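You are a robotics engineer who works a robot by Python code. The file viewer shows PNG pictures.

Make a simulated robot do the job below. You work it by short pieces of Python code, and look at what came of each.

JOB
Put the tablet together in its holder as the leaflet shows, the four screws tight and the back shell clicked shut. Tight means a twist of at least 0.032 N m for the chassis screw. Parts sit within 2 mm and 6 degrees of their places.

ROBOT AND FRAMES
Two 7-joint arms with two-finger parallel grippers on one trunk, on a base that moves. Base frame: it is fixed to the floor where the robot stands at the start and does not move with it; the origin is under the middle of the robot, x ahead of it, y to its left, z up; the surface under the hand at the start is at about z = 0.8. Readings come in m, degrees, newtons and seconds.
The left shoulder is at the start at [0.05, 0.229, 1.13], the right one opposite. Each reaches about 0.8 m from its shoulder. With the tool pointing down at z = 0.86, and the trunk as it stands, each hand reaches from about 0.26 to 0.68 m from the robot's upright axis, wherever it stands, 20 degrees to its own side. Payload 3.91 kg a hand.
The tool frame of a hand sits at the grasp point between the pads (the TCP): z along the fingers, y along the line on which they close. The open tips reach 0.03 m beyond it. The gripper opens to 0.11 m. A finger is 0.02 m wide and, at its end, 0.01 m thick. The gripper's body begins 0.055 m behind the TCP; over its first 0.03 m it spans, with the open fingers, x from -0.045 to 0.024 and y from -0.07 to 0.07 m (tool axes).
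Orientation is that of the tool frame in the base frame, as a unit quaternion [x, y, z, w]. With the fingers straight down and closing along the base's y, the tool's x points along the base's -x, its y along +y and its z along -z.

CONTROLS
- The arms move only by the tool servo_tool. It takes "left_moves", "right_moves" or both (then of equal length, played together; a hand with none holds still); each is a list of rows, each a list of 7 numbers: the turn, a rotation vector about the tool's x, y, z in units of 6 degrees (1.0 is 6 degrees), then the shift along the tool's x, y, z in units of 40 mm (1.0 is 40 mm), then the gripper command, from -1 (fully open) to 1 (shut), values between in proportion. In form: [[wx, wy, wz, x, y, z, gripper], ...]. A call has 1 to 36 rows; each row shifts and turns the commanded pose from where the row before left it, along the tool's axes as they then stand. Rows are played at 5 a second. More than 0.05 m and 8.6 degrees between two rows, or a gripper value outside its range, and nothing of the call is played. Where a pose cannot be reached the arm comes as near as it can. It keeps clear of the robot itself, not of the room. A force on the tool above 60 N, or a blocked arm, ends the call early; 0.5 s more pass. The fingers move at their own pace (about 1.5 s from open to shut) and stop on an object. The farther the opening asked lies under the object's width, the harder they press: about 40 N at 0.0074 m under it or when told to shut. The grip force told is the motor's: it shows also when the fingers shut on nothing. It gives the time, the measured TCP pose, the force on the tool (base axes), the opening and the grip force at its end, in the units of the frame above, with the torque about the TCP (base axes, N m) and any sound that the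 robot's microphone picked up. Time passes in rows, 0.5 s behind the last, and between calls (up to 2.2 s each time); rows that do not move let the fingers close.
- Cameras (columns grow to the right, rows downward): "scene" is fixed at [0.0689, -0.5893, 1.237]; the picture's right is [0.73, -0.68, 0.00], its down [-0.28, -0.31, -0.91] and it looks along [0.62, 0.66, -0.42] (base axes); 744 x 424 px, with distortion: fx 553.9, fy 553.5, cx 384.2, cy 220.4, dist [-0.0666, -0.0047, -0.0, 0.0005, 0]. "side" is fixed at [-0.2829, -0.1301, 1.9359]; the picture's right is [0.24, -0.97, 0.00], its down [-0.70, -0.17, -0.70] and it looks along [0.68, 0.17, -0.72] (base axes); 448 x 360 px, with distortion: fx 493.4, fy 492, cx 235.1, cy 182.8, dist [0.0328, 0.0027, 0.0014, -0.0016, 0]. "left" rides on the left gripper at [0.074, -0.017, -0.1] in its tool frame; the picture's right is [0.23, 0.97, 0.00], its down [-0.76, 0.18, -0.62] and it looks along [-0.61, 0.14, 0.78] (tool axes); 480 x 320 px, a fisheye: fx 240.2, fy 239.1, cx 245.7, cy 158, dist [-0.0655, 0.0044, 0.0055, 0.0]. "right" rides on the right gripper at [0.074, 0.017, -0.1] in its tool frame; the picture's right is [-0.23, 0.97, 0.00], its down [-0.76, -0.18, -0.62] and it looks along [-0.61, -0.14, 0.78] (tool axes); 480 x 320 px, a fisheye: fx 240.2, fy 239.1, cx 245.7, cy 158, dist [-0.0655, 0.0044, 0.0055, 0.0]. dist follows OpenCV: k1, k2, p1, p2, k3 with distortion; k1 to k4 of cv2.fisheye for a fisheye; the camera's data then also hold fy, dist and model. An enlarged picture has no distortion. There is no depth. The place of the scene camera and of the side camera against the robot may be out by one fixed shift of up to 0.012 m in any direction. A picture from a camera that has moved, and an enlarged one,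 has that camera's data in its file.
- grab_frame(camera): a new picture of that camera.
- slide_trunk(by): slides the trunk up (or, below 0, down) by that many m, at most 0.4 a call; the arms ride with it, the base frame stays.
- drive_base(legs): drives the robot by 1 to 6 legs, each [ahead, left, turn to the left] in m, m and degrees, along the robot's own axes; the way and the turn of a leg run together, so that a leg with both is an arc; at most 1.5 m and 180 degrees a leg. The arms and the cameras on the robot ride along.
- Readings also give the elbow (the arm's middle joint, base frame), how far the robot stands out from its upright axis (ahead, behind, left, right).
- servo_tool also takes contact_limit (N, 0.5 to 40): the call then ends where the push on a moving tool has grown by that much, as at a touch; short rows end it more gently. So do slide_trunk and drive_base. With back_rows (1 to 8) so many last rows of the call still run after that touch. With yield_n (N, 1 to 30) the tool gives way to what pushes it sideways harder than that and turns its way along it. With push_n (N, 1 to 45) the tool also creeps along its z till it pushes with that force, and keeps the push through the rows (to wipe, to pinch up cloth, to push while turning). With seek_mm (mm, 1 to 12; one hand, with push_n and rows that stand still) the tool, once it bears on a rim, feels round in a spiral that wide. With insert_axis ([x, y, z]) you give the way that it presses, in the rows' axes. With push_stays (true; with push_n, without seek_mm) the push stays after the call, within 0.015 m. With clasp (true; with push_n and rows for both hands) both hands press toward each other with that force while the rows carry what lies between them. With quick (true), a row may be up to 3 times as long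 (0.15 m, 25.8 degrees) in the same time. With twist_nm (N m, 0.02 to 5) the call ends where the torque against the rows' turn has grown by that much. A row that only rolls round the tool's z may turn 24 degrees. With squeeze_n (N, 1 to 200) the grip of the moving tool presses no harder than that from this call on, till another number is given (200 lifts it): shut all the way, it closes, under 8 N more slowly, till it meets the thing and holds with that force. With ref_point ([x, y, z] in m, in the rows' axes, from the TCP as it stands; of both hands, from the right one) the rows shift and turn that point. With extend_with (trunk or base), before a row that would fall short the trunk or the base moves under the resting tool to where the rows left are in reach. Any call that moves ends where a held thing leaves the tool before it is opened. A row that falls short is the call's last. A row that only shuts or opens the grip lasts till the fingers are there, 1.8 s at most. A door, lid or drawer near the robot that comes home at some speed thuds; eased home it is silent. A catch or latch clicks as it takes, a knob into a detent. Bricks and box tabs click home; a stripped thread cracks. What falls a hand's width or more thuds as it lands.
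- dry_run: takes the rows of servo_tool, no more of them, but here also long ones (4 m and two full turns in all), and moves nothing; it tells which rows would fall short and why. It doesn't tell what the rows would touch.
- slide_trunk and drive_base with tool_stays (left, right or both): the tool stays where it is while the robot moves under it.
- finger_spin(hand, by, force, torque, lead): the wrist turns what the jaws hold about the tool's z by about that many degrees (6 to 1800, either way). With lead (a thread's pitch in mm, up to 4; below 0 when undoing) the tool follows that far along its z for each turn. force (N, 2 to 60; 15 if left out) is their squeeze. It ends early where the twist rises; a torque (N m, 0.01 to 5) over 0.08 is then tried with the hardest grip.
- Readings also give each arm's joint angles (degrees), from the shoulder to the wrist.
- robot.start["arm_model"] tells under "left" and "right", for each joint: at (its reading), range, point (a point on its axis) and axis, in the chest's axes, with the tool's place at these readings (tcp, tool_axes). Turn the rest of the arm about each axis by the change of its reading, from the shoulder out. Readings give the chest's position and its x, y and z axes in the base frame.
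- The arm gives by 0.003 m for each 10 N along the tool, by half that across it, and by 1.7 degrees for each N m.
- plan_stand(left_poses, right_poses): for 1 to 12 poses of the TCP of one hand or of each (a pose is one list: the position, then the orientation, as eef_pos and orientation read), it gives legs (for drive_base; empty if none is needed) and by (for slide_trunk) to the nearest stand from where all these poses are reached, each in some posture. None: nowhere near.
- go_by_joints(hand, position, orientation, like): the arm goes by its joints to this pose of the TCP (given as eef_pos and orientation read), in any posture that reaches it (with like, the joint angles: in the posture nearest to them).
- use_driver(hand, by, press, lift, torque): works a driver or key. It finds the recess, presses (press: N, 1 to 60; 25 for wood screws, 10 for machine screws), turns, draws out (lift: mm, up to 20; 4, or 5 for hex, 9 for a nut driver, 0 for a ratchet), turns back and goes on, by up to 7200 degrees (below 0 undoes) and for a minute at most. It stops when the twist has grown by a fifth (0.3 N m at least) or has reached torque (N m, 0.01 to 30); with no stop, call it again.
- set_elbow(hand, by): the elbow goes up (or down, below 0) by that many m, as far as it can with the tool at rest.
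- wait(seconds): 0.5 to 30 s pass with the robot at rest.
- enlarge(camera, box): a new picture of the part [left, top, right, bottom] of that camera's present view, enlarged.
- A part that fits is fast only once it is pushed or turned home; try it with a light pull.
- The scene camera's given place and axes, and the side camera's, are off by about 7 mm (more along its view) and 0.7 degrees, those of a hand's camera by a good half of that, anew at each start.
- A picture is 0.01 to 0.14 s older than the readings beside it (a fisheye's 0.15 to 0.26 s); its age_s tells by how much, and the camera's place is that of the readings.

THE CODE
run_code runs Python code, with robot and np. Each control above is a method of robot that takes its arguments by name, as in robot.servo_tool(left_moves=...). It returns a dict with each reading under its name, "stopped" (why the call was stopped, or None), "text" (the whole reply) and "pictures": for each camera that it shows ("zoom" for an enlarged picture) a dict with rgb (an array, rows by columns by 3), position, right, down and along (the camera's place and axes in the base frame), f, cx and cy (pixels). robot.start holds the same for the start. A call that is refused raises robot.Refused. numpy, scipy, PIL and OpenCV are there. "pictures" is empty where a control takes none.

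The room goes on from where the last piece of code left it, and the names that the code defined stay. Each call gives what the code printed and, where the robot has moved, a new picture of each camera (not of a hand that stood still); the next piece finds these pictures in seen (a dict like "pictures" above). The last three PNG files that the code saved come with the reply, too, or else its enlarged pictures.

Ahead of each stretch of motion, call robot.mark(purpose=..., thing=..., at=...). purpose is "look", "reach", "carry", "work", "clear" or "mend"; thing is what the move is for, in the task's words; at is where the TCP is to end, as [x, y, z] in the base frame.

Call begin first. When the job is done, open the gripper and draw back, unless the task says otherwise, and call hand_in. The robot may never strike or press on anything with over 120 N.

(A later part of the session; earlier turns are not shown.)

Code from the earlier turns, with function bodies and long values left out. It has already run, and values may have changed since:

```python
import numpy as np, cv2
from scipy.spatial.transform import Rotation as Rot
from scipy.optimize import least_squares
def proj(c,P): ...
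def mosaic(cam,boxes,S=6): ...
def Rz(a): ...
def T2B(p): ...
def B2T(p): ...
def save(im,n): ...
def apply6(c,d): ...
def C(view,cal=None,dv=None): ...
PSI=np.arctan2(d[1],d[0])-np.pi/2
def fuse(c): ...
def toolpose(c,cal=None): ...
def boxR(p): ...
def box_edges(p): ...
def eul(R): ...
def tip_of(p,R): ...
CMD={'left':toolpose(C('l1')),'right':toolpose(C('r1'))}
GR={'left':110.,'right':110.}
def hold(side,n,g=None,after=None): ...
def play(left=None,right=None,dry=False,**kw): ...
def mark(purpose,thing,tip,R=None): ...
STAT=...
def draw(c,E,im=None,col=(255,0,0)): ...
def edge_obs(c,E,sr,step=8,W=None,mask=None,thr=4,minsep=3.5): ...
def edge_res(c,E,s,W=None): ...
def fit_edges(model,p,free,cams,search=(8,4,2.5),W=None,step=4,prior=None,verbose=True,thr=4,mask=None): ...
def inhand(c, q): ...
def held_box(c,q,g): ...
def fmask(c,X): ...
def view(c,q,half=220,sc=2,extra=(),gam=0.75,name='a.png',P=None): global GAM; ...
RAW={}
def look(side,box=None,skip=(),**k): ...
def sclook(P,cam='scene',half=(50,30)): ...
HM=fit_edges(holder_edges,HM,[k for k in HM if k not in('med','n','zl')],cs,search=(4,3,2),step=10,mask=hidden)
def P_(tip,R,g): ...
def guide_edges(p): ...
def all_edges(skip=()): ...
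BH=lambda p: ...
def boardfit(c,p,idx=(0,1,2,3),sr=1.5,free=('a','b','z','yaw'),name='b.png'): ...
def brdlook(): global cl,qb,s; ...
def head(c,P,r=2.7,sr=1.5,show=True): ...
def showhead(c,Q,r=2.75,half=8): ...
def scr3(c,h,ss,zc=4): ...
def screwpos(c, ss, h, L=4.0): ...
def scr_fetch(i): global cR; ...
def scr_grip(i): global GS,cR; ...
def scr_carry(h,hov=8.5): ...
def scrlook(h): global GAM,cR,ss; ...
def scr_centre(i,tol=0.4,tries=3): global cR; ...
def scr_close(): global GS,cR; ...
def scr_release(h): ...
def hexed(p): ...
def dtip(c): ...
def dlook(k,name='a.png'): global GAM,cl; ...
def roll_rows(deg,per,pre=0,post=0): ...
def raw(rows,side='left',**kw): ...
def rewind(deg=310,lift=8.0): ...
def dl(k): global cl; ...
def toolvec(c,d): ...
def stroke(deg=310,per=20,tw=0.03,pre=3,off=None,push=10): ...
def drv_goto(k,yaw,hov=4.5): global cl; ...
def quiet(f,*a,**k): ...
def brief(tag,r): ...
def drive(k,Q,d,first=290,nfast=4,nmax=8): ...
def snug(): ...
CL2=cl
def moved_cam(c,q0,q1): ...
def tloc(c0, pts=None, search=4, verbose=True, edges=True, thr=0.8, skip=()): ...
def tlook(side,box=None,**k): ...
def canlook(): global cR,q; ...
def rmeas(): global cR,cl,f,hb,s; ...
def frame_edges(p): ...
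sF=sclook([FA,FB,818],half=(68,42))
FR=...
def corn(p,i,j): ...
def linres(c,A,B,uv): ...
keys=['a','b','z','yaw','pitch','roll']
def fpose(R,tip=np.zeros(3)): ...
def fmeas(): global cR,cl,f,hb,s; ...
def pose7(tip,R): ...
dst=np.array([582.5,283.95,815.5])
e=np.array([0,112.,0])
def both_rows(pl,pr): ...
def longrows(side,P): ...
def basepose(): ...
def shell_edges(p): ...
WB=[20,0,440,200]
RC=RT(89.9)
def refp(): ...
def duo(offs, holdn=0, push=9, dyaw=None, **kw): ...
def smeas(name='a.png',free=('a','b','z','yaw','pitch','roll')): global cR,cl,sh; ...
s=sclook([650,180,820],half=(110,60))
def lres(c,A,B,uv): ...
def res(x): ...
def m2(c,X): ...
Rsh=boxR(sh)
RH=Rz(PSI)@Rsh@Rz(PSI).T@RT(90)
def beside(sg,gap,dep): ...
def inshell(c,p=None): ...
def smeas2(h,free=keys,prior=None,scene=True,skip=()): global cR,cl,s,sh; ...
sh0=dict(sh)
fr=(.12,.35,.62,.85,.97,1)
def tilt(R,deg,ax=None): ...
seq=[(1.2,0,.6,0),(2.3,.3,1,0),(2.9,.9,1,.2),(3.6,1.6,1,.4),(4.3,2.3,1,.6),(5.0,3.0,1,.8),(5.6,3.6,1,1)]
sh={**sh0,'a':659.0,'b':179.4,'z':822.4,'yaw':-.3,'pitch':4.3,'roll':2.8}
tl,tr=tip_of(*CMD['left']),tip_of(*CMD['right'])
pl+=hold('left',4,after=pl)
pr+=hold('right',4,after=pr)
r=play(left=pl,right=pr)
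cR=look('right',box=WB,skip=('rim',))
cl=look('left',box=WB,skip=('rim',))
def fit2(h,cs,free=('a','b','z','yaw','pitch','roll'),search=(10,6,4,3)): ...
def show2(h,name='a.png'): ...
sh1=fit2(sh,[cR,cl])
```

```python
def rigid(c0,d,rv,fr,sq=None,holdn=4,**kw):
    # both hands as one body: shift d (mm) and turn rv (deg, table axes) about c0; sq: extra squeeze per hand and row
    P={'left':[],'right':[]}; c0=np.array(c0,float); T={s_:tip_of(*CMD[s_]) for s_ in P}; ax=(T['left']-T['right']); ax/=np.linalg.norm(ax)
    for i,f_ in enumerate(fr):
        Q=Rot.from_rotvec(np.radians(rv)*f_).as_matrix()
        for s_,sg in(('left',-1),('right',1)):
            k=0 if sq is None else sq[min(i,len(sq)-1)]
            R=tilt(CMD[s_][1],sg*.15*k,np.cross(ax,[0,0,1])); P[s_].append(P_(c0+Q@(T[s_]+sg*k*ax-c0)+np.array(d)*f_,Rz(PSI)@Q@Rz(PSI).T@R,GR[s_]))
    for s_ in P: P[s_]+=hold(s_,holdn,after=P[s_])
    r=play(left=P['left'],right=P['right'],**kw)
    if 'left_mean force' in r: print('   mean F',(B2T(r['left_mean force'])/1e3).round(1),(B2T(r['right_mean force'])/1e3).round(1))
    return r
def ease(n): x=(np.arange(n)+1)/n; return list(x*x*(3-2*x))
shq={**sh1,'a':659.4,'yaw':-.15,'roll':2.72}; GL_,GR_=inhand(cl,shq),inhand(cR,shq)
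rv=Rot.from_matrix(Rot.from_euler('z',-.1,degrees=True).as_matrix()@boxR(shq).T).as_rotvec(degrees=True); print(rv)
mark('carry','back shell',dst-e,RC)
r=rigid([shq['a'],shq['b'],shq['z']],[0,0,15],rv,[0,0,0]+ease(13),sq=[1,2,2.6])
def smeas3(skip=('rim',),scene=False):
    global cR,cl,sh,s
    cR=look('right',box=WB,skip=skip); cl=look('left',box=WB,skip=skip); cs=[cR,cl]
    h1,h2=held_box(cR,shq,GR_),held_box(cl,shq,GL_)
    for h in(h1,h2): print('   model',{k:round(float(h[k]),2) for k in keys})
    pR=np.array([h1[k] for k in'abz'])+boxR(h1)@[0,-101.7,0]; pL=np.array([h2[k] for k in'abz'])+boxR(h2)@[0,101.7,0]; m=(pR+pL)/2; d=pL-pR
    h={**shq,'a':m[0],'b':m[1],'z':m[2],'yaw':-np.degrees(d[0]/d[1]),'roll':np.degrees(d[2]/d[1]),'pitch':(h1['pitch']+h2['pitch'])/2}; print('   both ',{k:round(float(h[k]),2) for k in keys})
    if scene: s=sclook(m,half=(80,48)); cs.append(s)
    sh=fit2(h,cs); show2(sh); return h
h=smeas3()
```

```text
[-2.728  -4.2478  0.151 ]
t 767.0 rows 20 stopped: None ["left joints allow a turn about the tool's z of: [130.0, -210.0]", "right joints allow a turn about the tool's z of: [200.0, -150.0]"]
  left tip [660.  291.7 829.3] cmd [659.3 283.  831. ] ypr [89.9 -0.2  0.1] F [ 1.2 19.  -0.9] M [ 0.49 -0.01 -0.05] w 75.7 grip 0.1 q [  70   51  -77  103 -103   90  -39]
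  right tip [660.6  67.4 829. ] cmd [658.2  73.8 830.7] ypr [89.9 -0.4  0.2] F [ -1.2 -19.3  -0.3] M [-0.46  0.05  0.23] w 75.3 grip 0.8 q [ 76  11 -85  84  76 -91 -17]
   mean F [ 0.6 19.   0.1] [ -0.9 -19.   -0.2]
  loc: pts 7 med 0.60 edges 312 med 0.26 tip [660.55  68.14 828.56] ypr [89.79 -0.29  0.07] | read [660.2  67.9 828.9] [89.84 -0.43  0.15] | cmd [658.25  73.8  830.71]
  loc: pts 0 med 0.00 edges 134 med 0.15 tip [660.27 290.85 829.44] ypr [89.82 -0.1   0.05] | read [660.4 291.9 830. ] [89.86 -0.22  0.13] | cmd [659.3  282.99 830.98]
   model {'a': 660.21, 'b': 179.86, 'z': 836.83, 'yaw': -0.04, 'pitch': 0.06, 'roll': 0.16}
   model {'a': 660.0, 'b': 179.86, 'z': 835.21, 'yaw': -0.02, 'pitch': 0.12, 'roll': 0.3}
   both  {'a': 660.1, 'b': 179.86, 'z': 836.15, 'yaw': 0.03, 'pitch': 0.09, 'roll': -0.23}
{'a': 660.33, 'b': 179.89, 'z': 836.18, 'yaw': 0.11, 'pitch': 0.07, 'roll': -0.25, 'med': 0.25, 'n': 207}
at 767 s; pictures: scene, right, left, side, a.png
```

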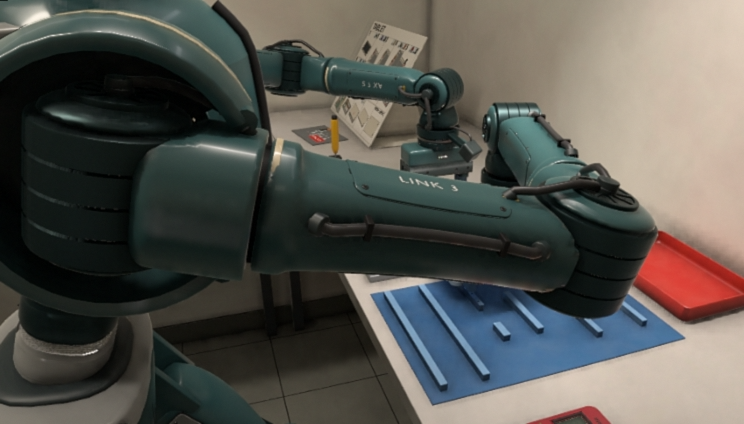

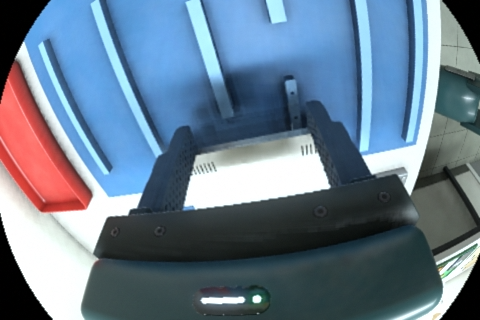

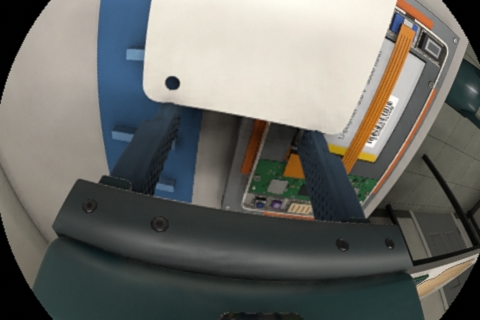

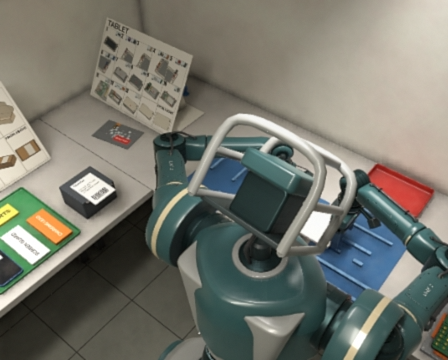

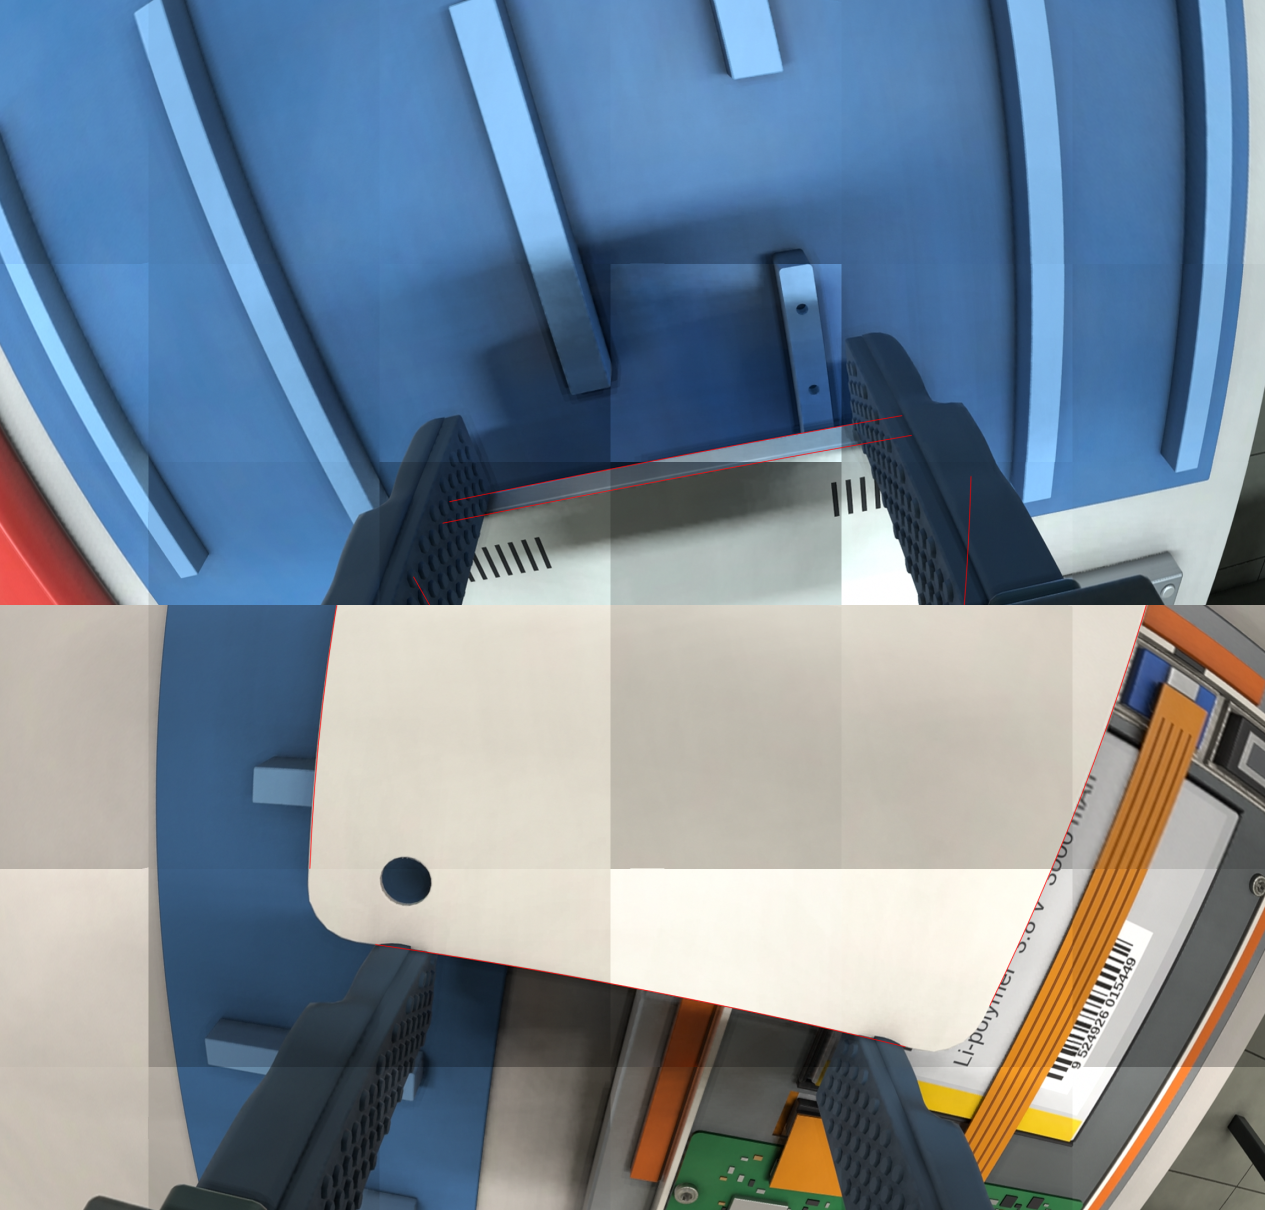

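```python
D_=np.array([582.5-660.2,283.95-179.9,1.0])
def trap(n,up=4,dn=4): vel=np.minimum(1,np.minimum((np.arange(n)+.5)/up,(n-np.arange(n)-.5)/dn)); return list(np.cumsum(vel)/vel.sum())
r=rigid([sh['a'],sh['b'],sh['z']],D_*.4,[0,0,0],trap(13),holdn=3)
h=smeas3()
```

```text
t 770.3 rows 16 stopped: None ["left joints allow a turn about the tool's z of: [130.0, -210.0]", "right joints allow a turn about the tool's z of: [190.0, -160.0]"]
  left tip [629.7 333.2 830.3] cmd [628.2 324.6 831.4] ypr [89.7 -0.3  0.2] F [-0.1 18.7  0. ] M [ 0.48 -0.04 -0.08] w 75.7 grip 0.0 q [  68   61  -76  110 -102   88  -41]
  right tip [631.  109.7 828.1] cmd [627.2 115.4 831.1] ypr [89.7 -0.4  0.2] F [ -0.9 -19.1  -0.8] M [-0.48  0.04  0.14] w 75.3 grip 0.5 q [ 75   5 -85  85  75 -92 -11]
   mean F [ 0.5 18.8 -0.1] [ -0.7 -19.1  -0.1]
  loc: pts 8 med 0.31 edges 273 med 0.27 tip [629.61 109.42 828.95] ypr [89.69 -0.41  0.04] | read [629.9 110.1 827.8] [89.77 -0.42  0.17] | cmd [627.17 115.42 831.11]
  loc: pts 0 med 0.00 edges 95 med 0.20 tip [627.71 333.89 833.6 ] ypr [89.75 -0.13  0.17] | read [629.9 333.2 830.3] [89.8  -0.23  0.19] | cmd [628.22 324.61 831.38]
   model {'a': 629.47, 'b': 221.11, 'z': 837.45, 'yaw': -0.14, 'pitch': 0.03, 'roll': 0.28}
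   model {'a': 627.31, 'b': 222.89, 'z': 839.32, 'yaw': -0.1, 'pitch': 0.23, 'roll': 0.33}
   both  {'a': 628.35, 'b': 222.0, 'z': 838.43, 'yaw': 0.49, 'pitch': 0.13, 'roll': 0.82}
{'a': 628.35, 'b': 211.78, 'z': 855.4, 'yaw': 0.02, 'pitch': 0.1, 'roll': 2.95, 'med': 0.21, 'n': 173}
at 770 s; pictures: scene, right, left, side, a.png
```

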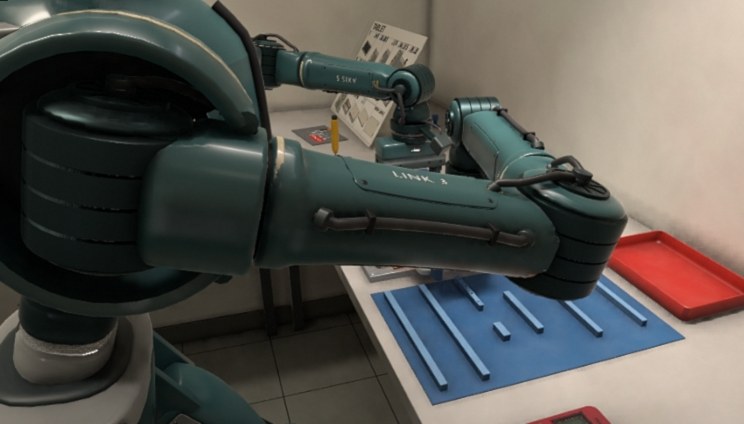

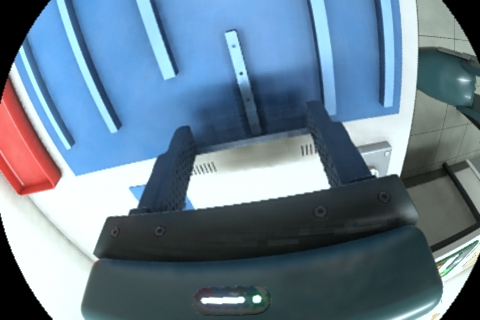

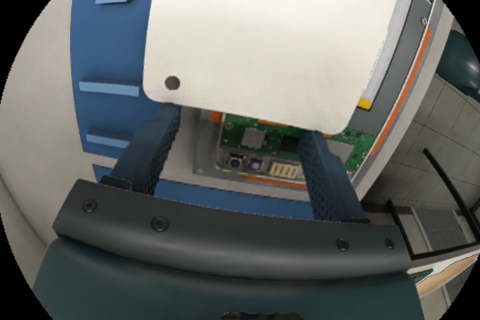

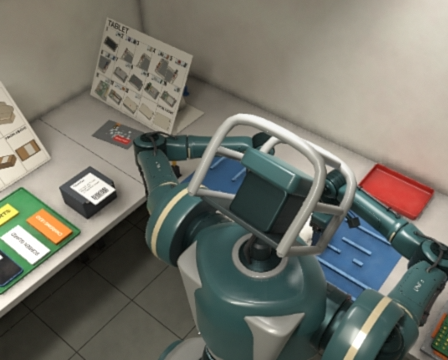

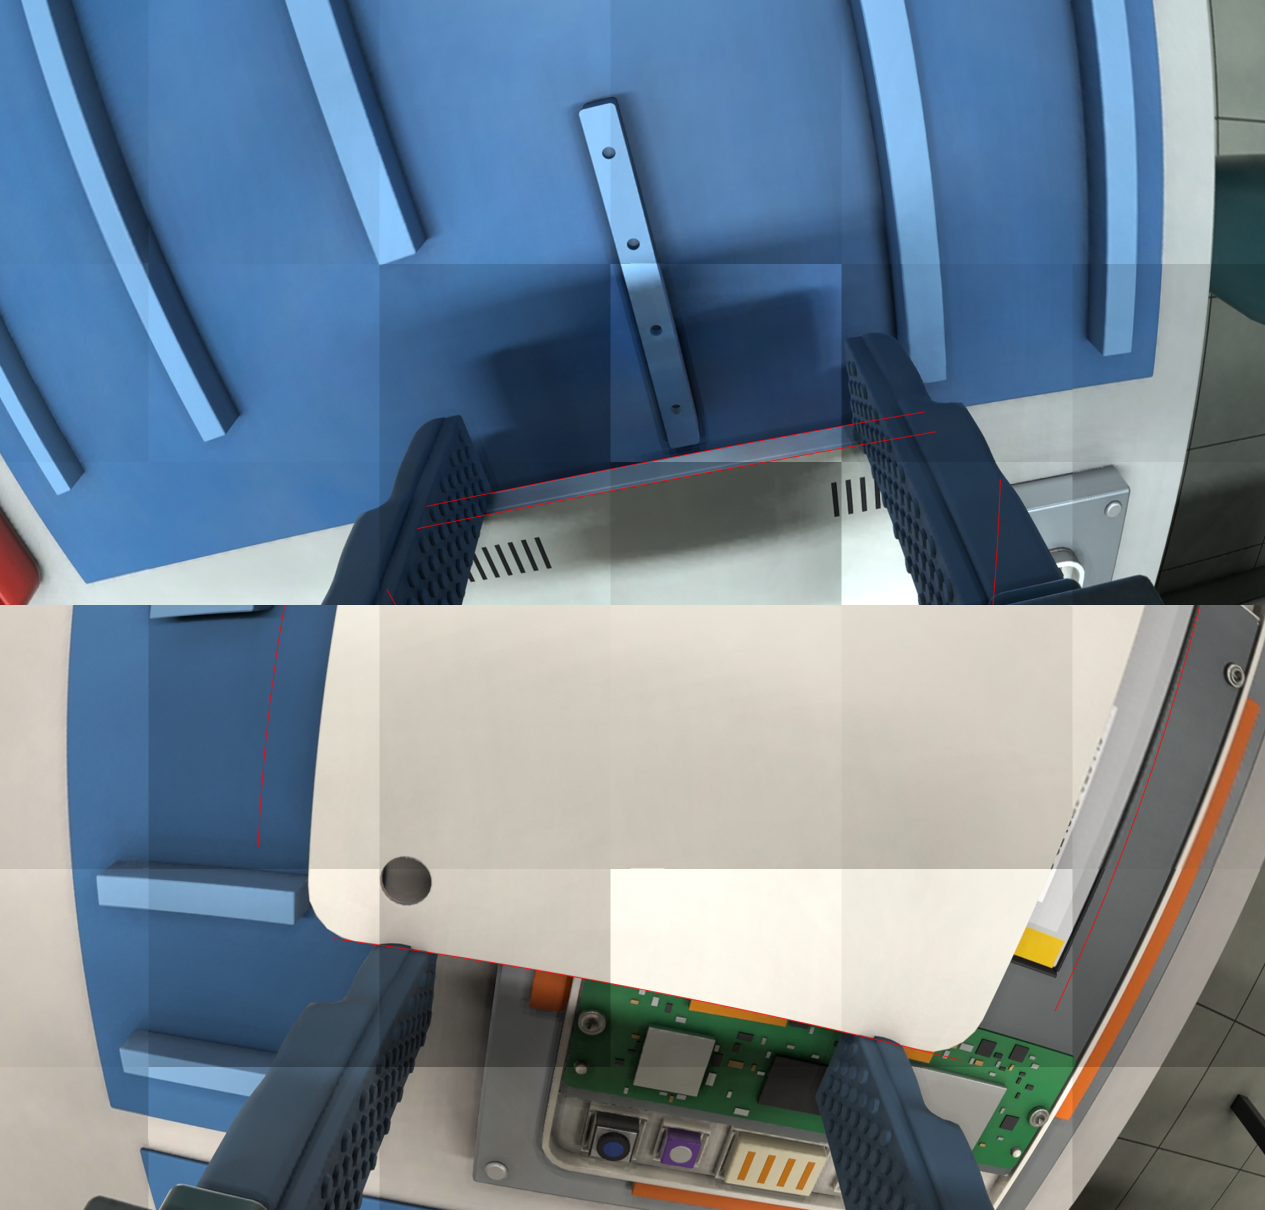

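```python
r=rigid([628,222,837],D_*.6+[-.6,0,6],[0,0,0],trap(18),holdn=4)
cR=look('right',box=WB,skip=('rim',)); cl=look('left',box=WB,skip=('rim',))
h1,h2=held_box(cR,shq,GR_),held_box(cl,shq,GL_)
for h in(h1,h2): print('   model',{k:round(float(h[k]),2) for k in keys})
show2(h1)
s=sclook([585,220,822],half=(75,45)); view(s,None,230,2.6,P=[590,200,822],gam=.6,name='b.png');
```

```text
t 774.8 rows 22 stopped: None ["left joints allow a turn about the tool's z of: [120.0, -220.0]", "right joints allow a turn about the tool's z of: [190.0, -170.0]"]
  left tip [581.8 396.6 839. ] cmd [581. 387. 838.] ypr [90.1 -0.3 -0. ] F [ 1.4 20.  -0.4] M [ 0.51 -0.06  0.03] w 75.7 grip 0.0 q [  65   76  -75  118 -100   85  -48]
  right tip [584.1 173.  834.5] cmd [579.9 177.8 837.7] ypr [90.  -0.3  0.1] F [ -0.6 -20.2   0.2] M [-0.5   0.04  0.28] w 75.3 grip 0.8 q [ 75  -6 -87  83  75 -92  -3]
   mean F [ 1.  20.3  0. ] [ -1.  -20.6  -0.5]
  loc: pts 8 med 1.13 edges 220 med 0.21 tip [582.97 173.01 835.23] ypr [89.95 -0.31  0.04] | read [583.4 172.6 834.5] [89.97 -0.38  0.1 ] | cmd [579.95 177.85 837.71]
  loc: pts 1 med 0.10 edges 1 med 0.03 tip [582.27 396.24 837.61] ypr [90.1  -0.3  -0.01] | read [582.2 397.  838.2] [90.09 -0.31 -0.  ] | cmd [581.   387.04 837.98]
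   model {'a': 582.31, 'b': 284.72, 'z': 843.55, 'yaw': 0.13, 'pitch': 0.03, 'roll': 0.18}
   model {'a': 582.54, 'b': 285.23, 'z': 843.0, 'yaw': 0.25, 'pitch': 0.05, 'roll': 0.5}
at 775 s; pictures: scene, right, left, side, a.png, b.png
```

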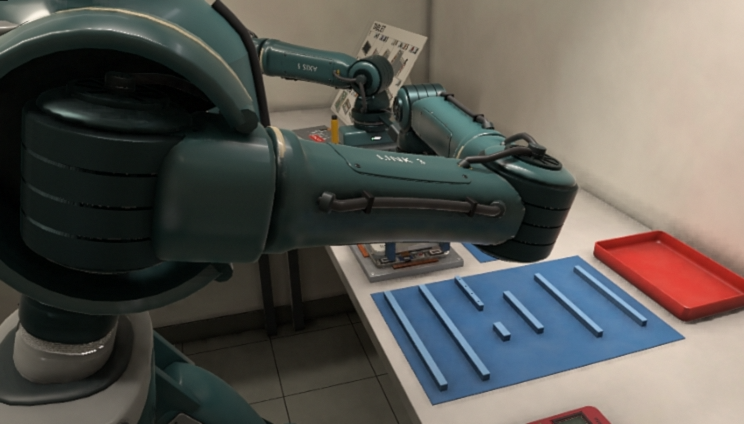

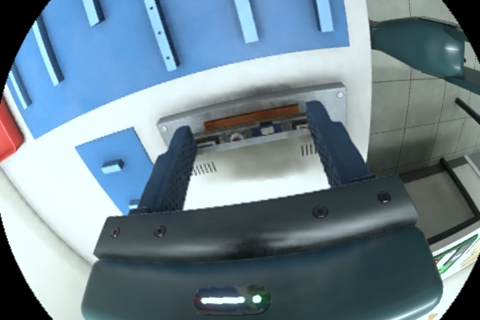

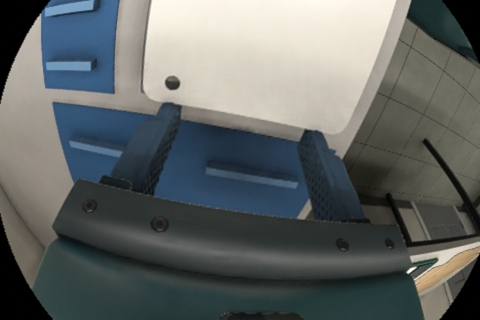

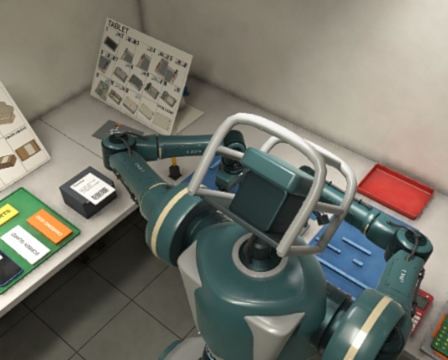

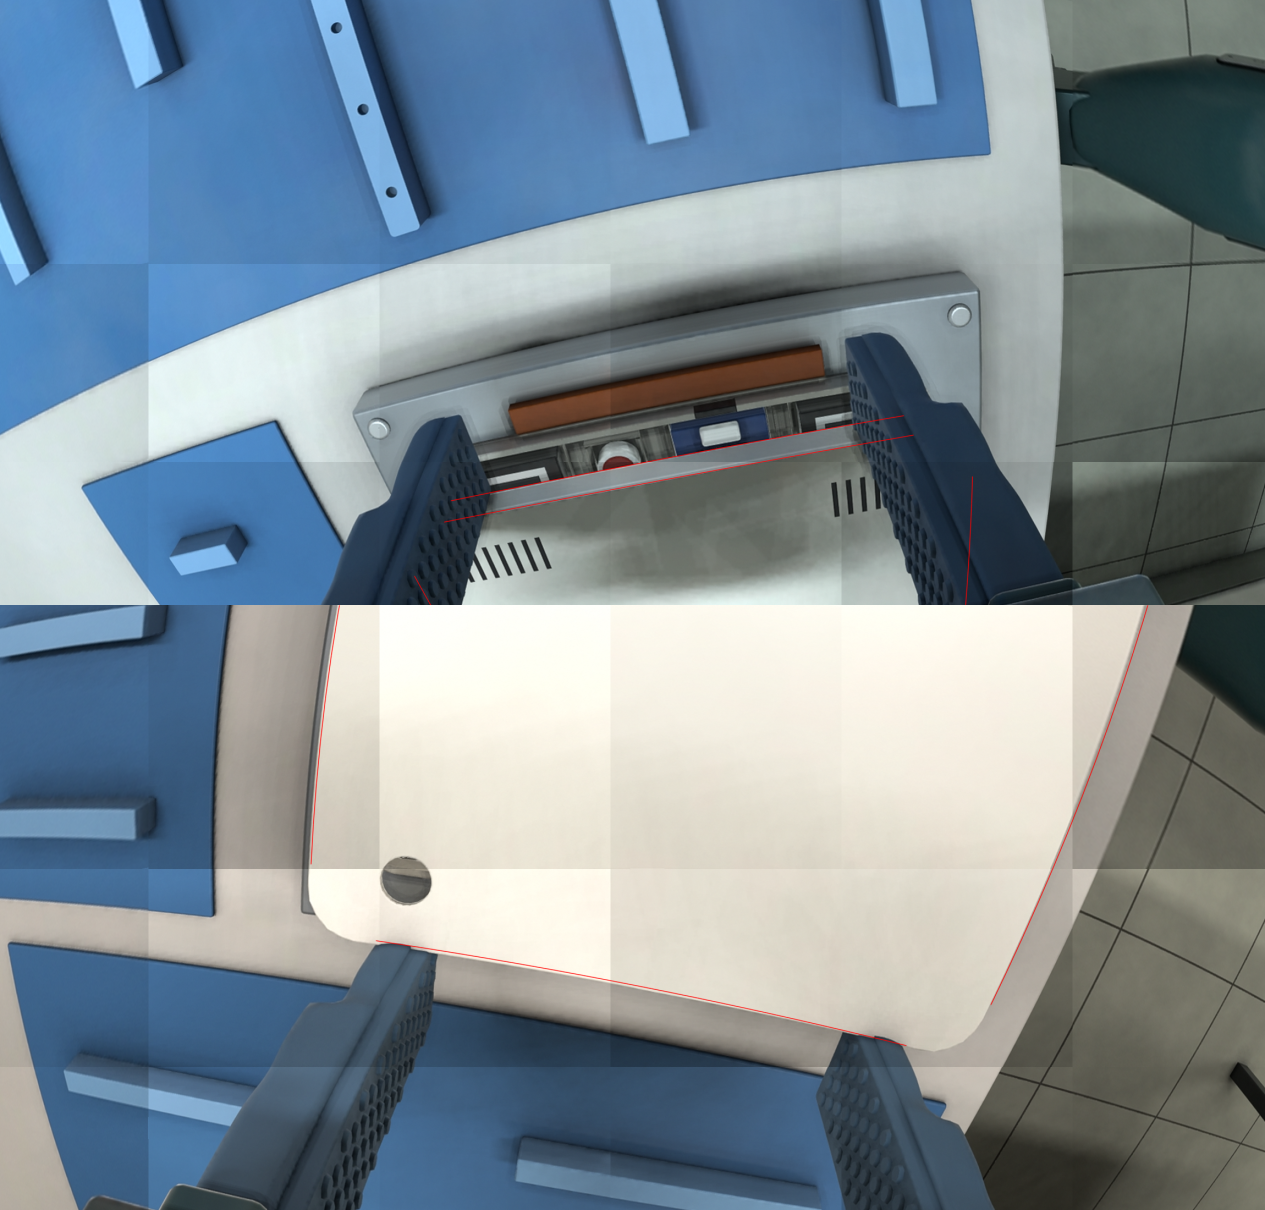

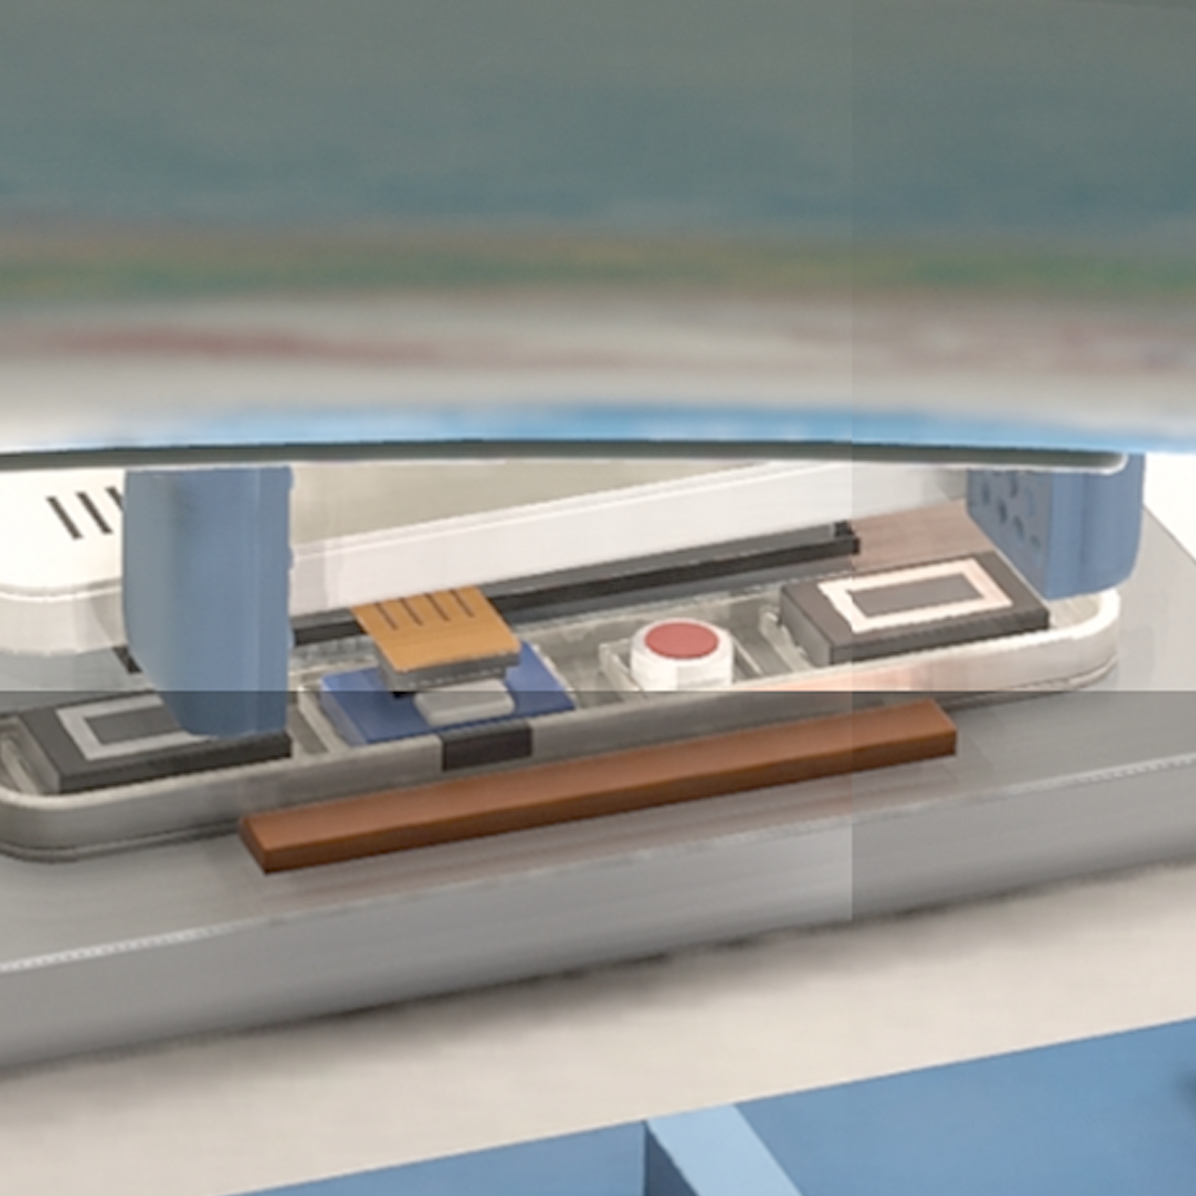

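```python
o1=view(sF,None,110,3,P=[612,195,820],gam=.7,name=None)[130:530]; o2=view(s,None,110,3,P=[612,195,820],gam=.7,name=None)[130:530]; save(np.vstack([o1,o2]),'a.png')
c0_,c1_=C('sc0'),C('si0')
pl_={**STAT['plate'],'toponly':1,'yaw':0,'pitch':0,'roll':0}
pl_=fit_edges(box_edges,pl_,['a','b','z','la','lb','yaw'],[sF,cR,CL2],search=(5,3,2),mask=fmask,step=8,prior=dict(z=.2,yaw=.2))
ML={}
for k in('mat2','mat3'):
    m_={**STAT[k],'z':801.4,'toponly':1,'yaw':0,'pitch':0,'roll':0}; print(k,STAT[k]); ML[k]=m_
E=np.vstack([box_edges(pl_)]+[box_edges(m_) for m_ in ML.values()])
save(cv2.resize(draw(cl,E)[0:1200,100:2700],None,fx=.5,fy=.5,interpolation=cv2.INTER_AREA),'b.png')
save(cv2.resize(draw(CL2,E)[0:1200,100:2700],None,fx=.5,fy=.5,interpolation=cv2.INTER_AREA),'c.png')
```

```text
{'a': 582.75, 'b': 283.92, 'z': 811.85, 'la': 150.46, 'lb': 230.53, 'yaw': 0.03, 'med': 0.31, 'n': 376}
mat2 {'a': 629.4381659567663, 'b': 510.8435319751016, 'z': 796.4852293971894, 'la': 280.5884528749179, 'lb': 175.11523869514176, 'h': 1, 'yaw': 0, 'pitch': 0, 'roll': 0, 'toponly': 1, 'med': 0.06977706158860751, 'n': 71}
mat3 {'a': 738.3324464906314, 'b': 286.96667105094656, 'z': 800.389250685419, 'la': 81.04595345093745, 'lb': 236.7118924715591, 'h': 1, 'yaw': 0, 'pitch': 0, 'roll': 0, 'toponly': 1, 'med': 0.3201420055517533, 'n': 259}
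at 775 s; pictures: a.png, b.png, c.png
```

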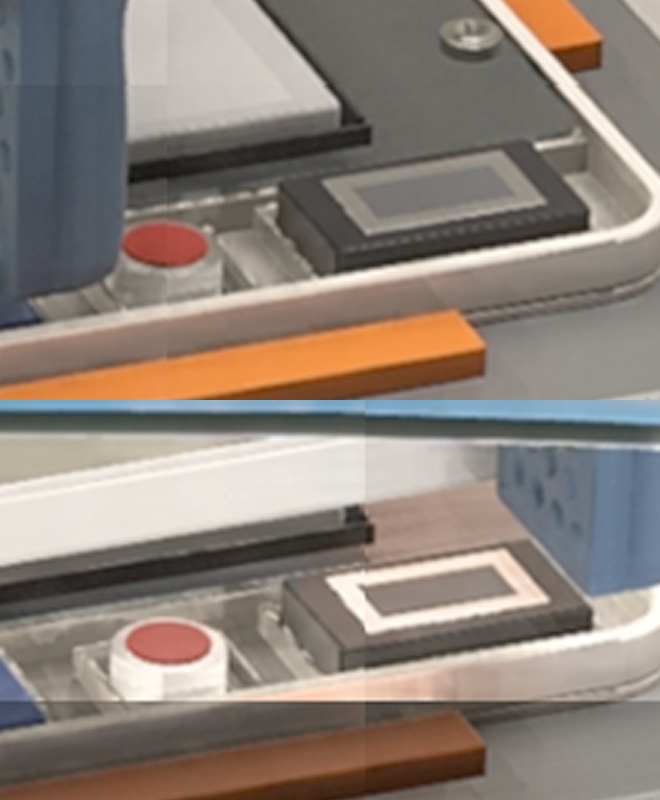

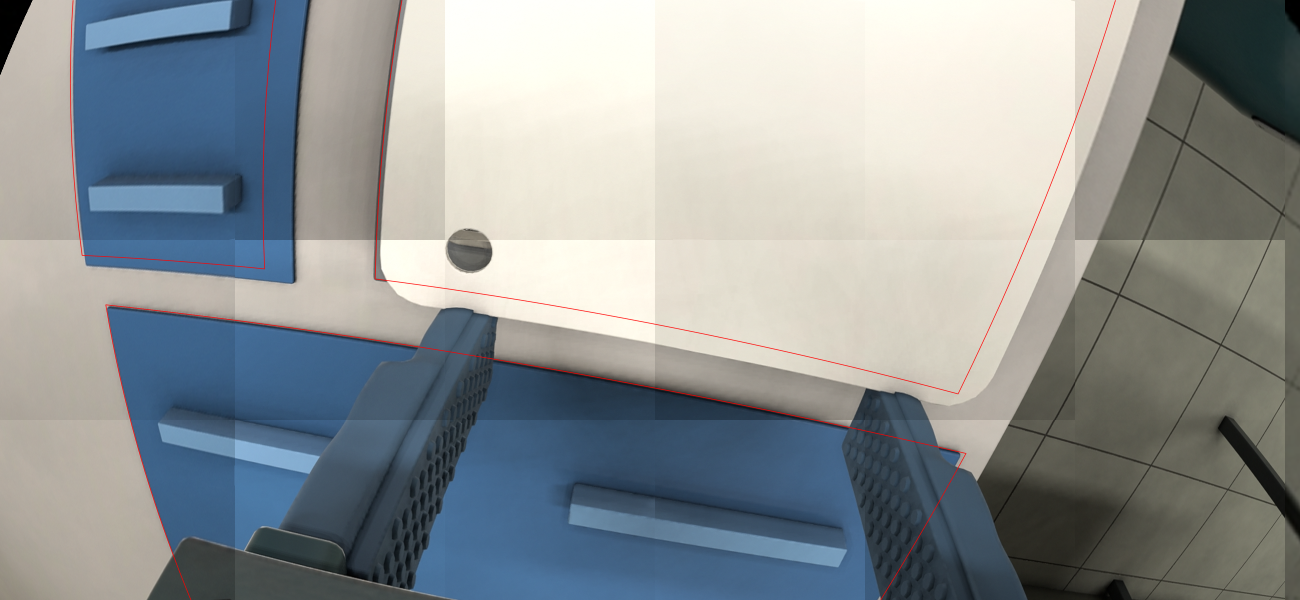

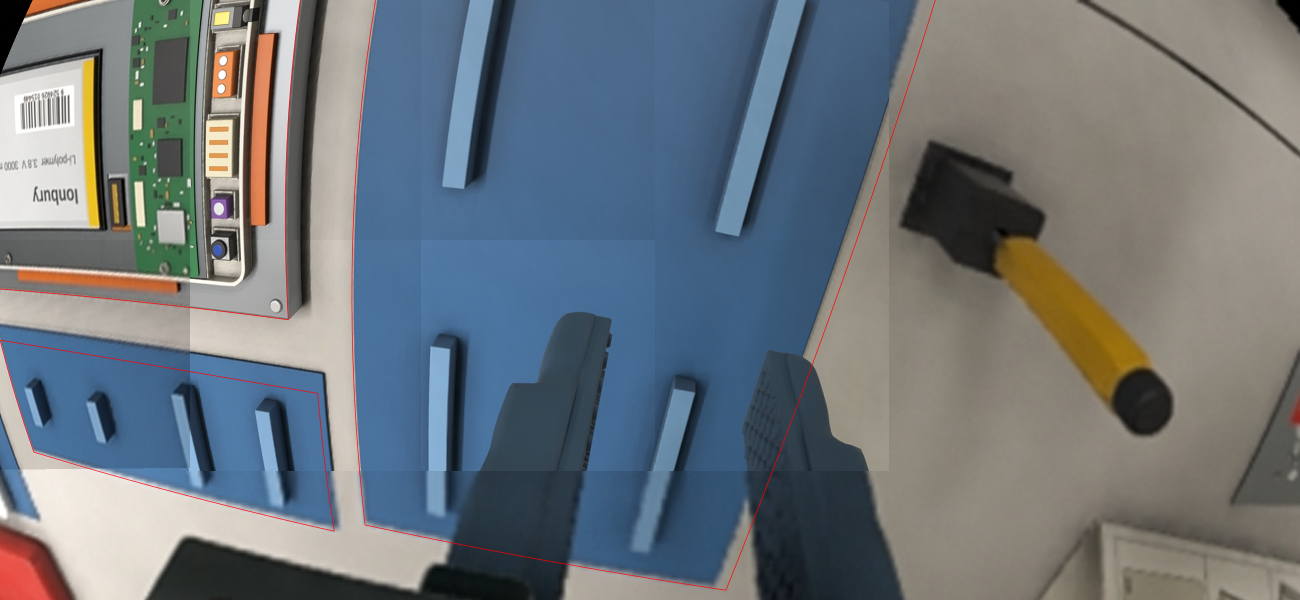

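```python
def rect(a0,a1,b0,b1,z): return dict(a=(a0+a1)/2,b=(b0+b1)/2,z=z,la=a1-a0,lb=b1-b0,h=1,yaw=0,pitch=0,roll=0,toponly=1)
m3=fit_edges(box_edges,rect(684.5,777.5,168.5,410,801.4),['a','b','la','lb'],[CL2,cR,c0_],search=(14,8,4,3),mask=fmask,step=10)
m2_=fit_edges(box_edges,rect(490.5,769.5,423.7,594,801.4),['a','b','la','lb'],[CL2,c0_],search=(14,8,4,3),mask=fmask,step=10)
def under_shell(c,X,h,m=1.5):
    # X (table mm) hidden by the shell at pose h
    o=B2T(c['position']); R=boxR(h); cc=np.array([h['a'],h['b'],h['z']]); O=R.T@(o-cc); Y=(np.atleast_2d(X)-cc)@R; out=np.zeros(len(Y),bool)
    for zz in(0,-h['h']):
        t=(zz-O[2])/(Y[:,2]-O[2]); P=O+(Y-O)*t[:,None]; out|=(t<1)&(abs(P[:,0])<h['la']/2+m)&(abs(P[:,1])<h['lb']/2+m)
    return out
ES=np.vstack([guide_edges(HM),box_edges(pl_),box_edges(m3),box_edges(m2_)]+[box_edges(STAT[k]) for k in('rail1','rail2','rail3')])
def loc3(c0,G_):
    p0,R0=toolpose(c0); d=np.zeros(6); c0={**c0}
    h=held_box(dict(R=R0,tip=tip_of(p0,R0)),shq,G_); mk=lambda c,X:fmask(c,X)|under_shell(c,X,h,2.5)
    pri=lambda d:np.r_[(toolpose(apply6(c0,d))[0]-p0)/0.0009,d[:3]/0.0013]
    for sr in(12,7,4,3):
        S=edge_obs(apply6(c0,d),ES,sr,10,mask=mk); k=np.sqrt(min(1,80/max(len(S),1)))/.8
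        d=least_squares(lambda x:np.r_[edge_res(apply6(c0,x*1e-3),ES,S)*k,pri(x*1e-3)],d*1e3,loss='soft_l1',f_scale=.6).x*1e-3
    c=apply6(c0,d); p,R=toolpose(c); c['tip']=tip_of(p,R); c['R']=R
    print('  loc3',c0['cam'],len(S),'med %.2f'%np.median(np.abs(edge_res(c,ES,S))),c['tip'].round(2),eul(R).round(2),'| read',tip_of(p0,R0).round(1)); return c
def smeas4(new=True):
    global cR,cl,s,sh
    if new:
        for sd_ in RAW: RAW[sd_]=fuse(mosaic(sd_,[WB]))
        s=sclook([585,220,822],half=(75,45))
    cR=loc3(C(RAW['right']),GR_); cl=loc3(C(RAW['left']),GL_)
    h1,h2=held_box(cR,shq,GR_),held_box(cl,shq,GL_)
    pR=np.array([h1[k] for k in'abz'])+boxR(h1)@[0,-101.7,0]; pL=np.array([h2[k] for k in'abz'])+boxR(h2)@[0,101.7,0]; m=(pR+pL)/2; d=pL-pR
    sh={**shq,'a':m[0],'b':m[1],'z':m[2],'yaw':-np.degrees(d[0]/d[1]),'roll':np.degrees(d[2]/d[1]),'pitch':(h1['pitch']+h2['pitch'])/2}
    print('   right end',pR.round(2),'left end',pL.round(2),{k:round(float(sh[k]),2) for k in keys})
    im=np.vstack([cv2.resize(draw(c,ES,draw(c,shell_edges(sh)),(0,255,0))[0:1100,300:2600],None,fx=.55,fy=.55,interpolation=cv2.INTER_AREA) for c in(cR,cl)]); save(im,'a.png')
    u,v=proj(s,T2B([580,200,822])).astype(int); im=draw(s,frame_edges(FR),draw(s,shell_edges(sh)),(0,255,0)); save(cv2.resize(im[v-130:v+110,u-330:u+300],None,fx=2.2,fy=2.2,interpolation=cv2.INTER_CUBIC),'b.png')
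smeas4(False)
```

```text
{'a': 732.15, 'b': 289.12, 'la': 90.82, 'lb': 241.74, 'med': 0.7, 'n': 244}
{'a': 631.4, 'b': 508.91, 'la': 283.55, 'lb': 169.78, 'med': 0.13, 'n': 161}
  loc3 right 340 med 0.25 [582.99 173.06 835.06] [89.97 -0.33 -0.02] | read [583.4 172.6 834.5]
  loc3 left 102 med 0.10 [590.53 399.45 833.28] [90.09 -0.3  -0.  ] | read [582.2 397.  838.2]
   right end [582.55 183.07 843.06] left end [590.35 390.13 839.55] {'a': 586.45, 'b': 286.6, 'z': 841.3, 'yaw': -2.16, 'pitch': 0.02, 'roll': -0.97}
at 775 s; pictures: a.png, b.png
```

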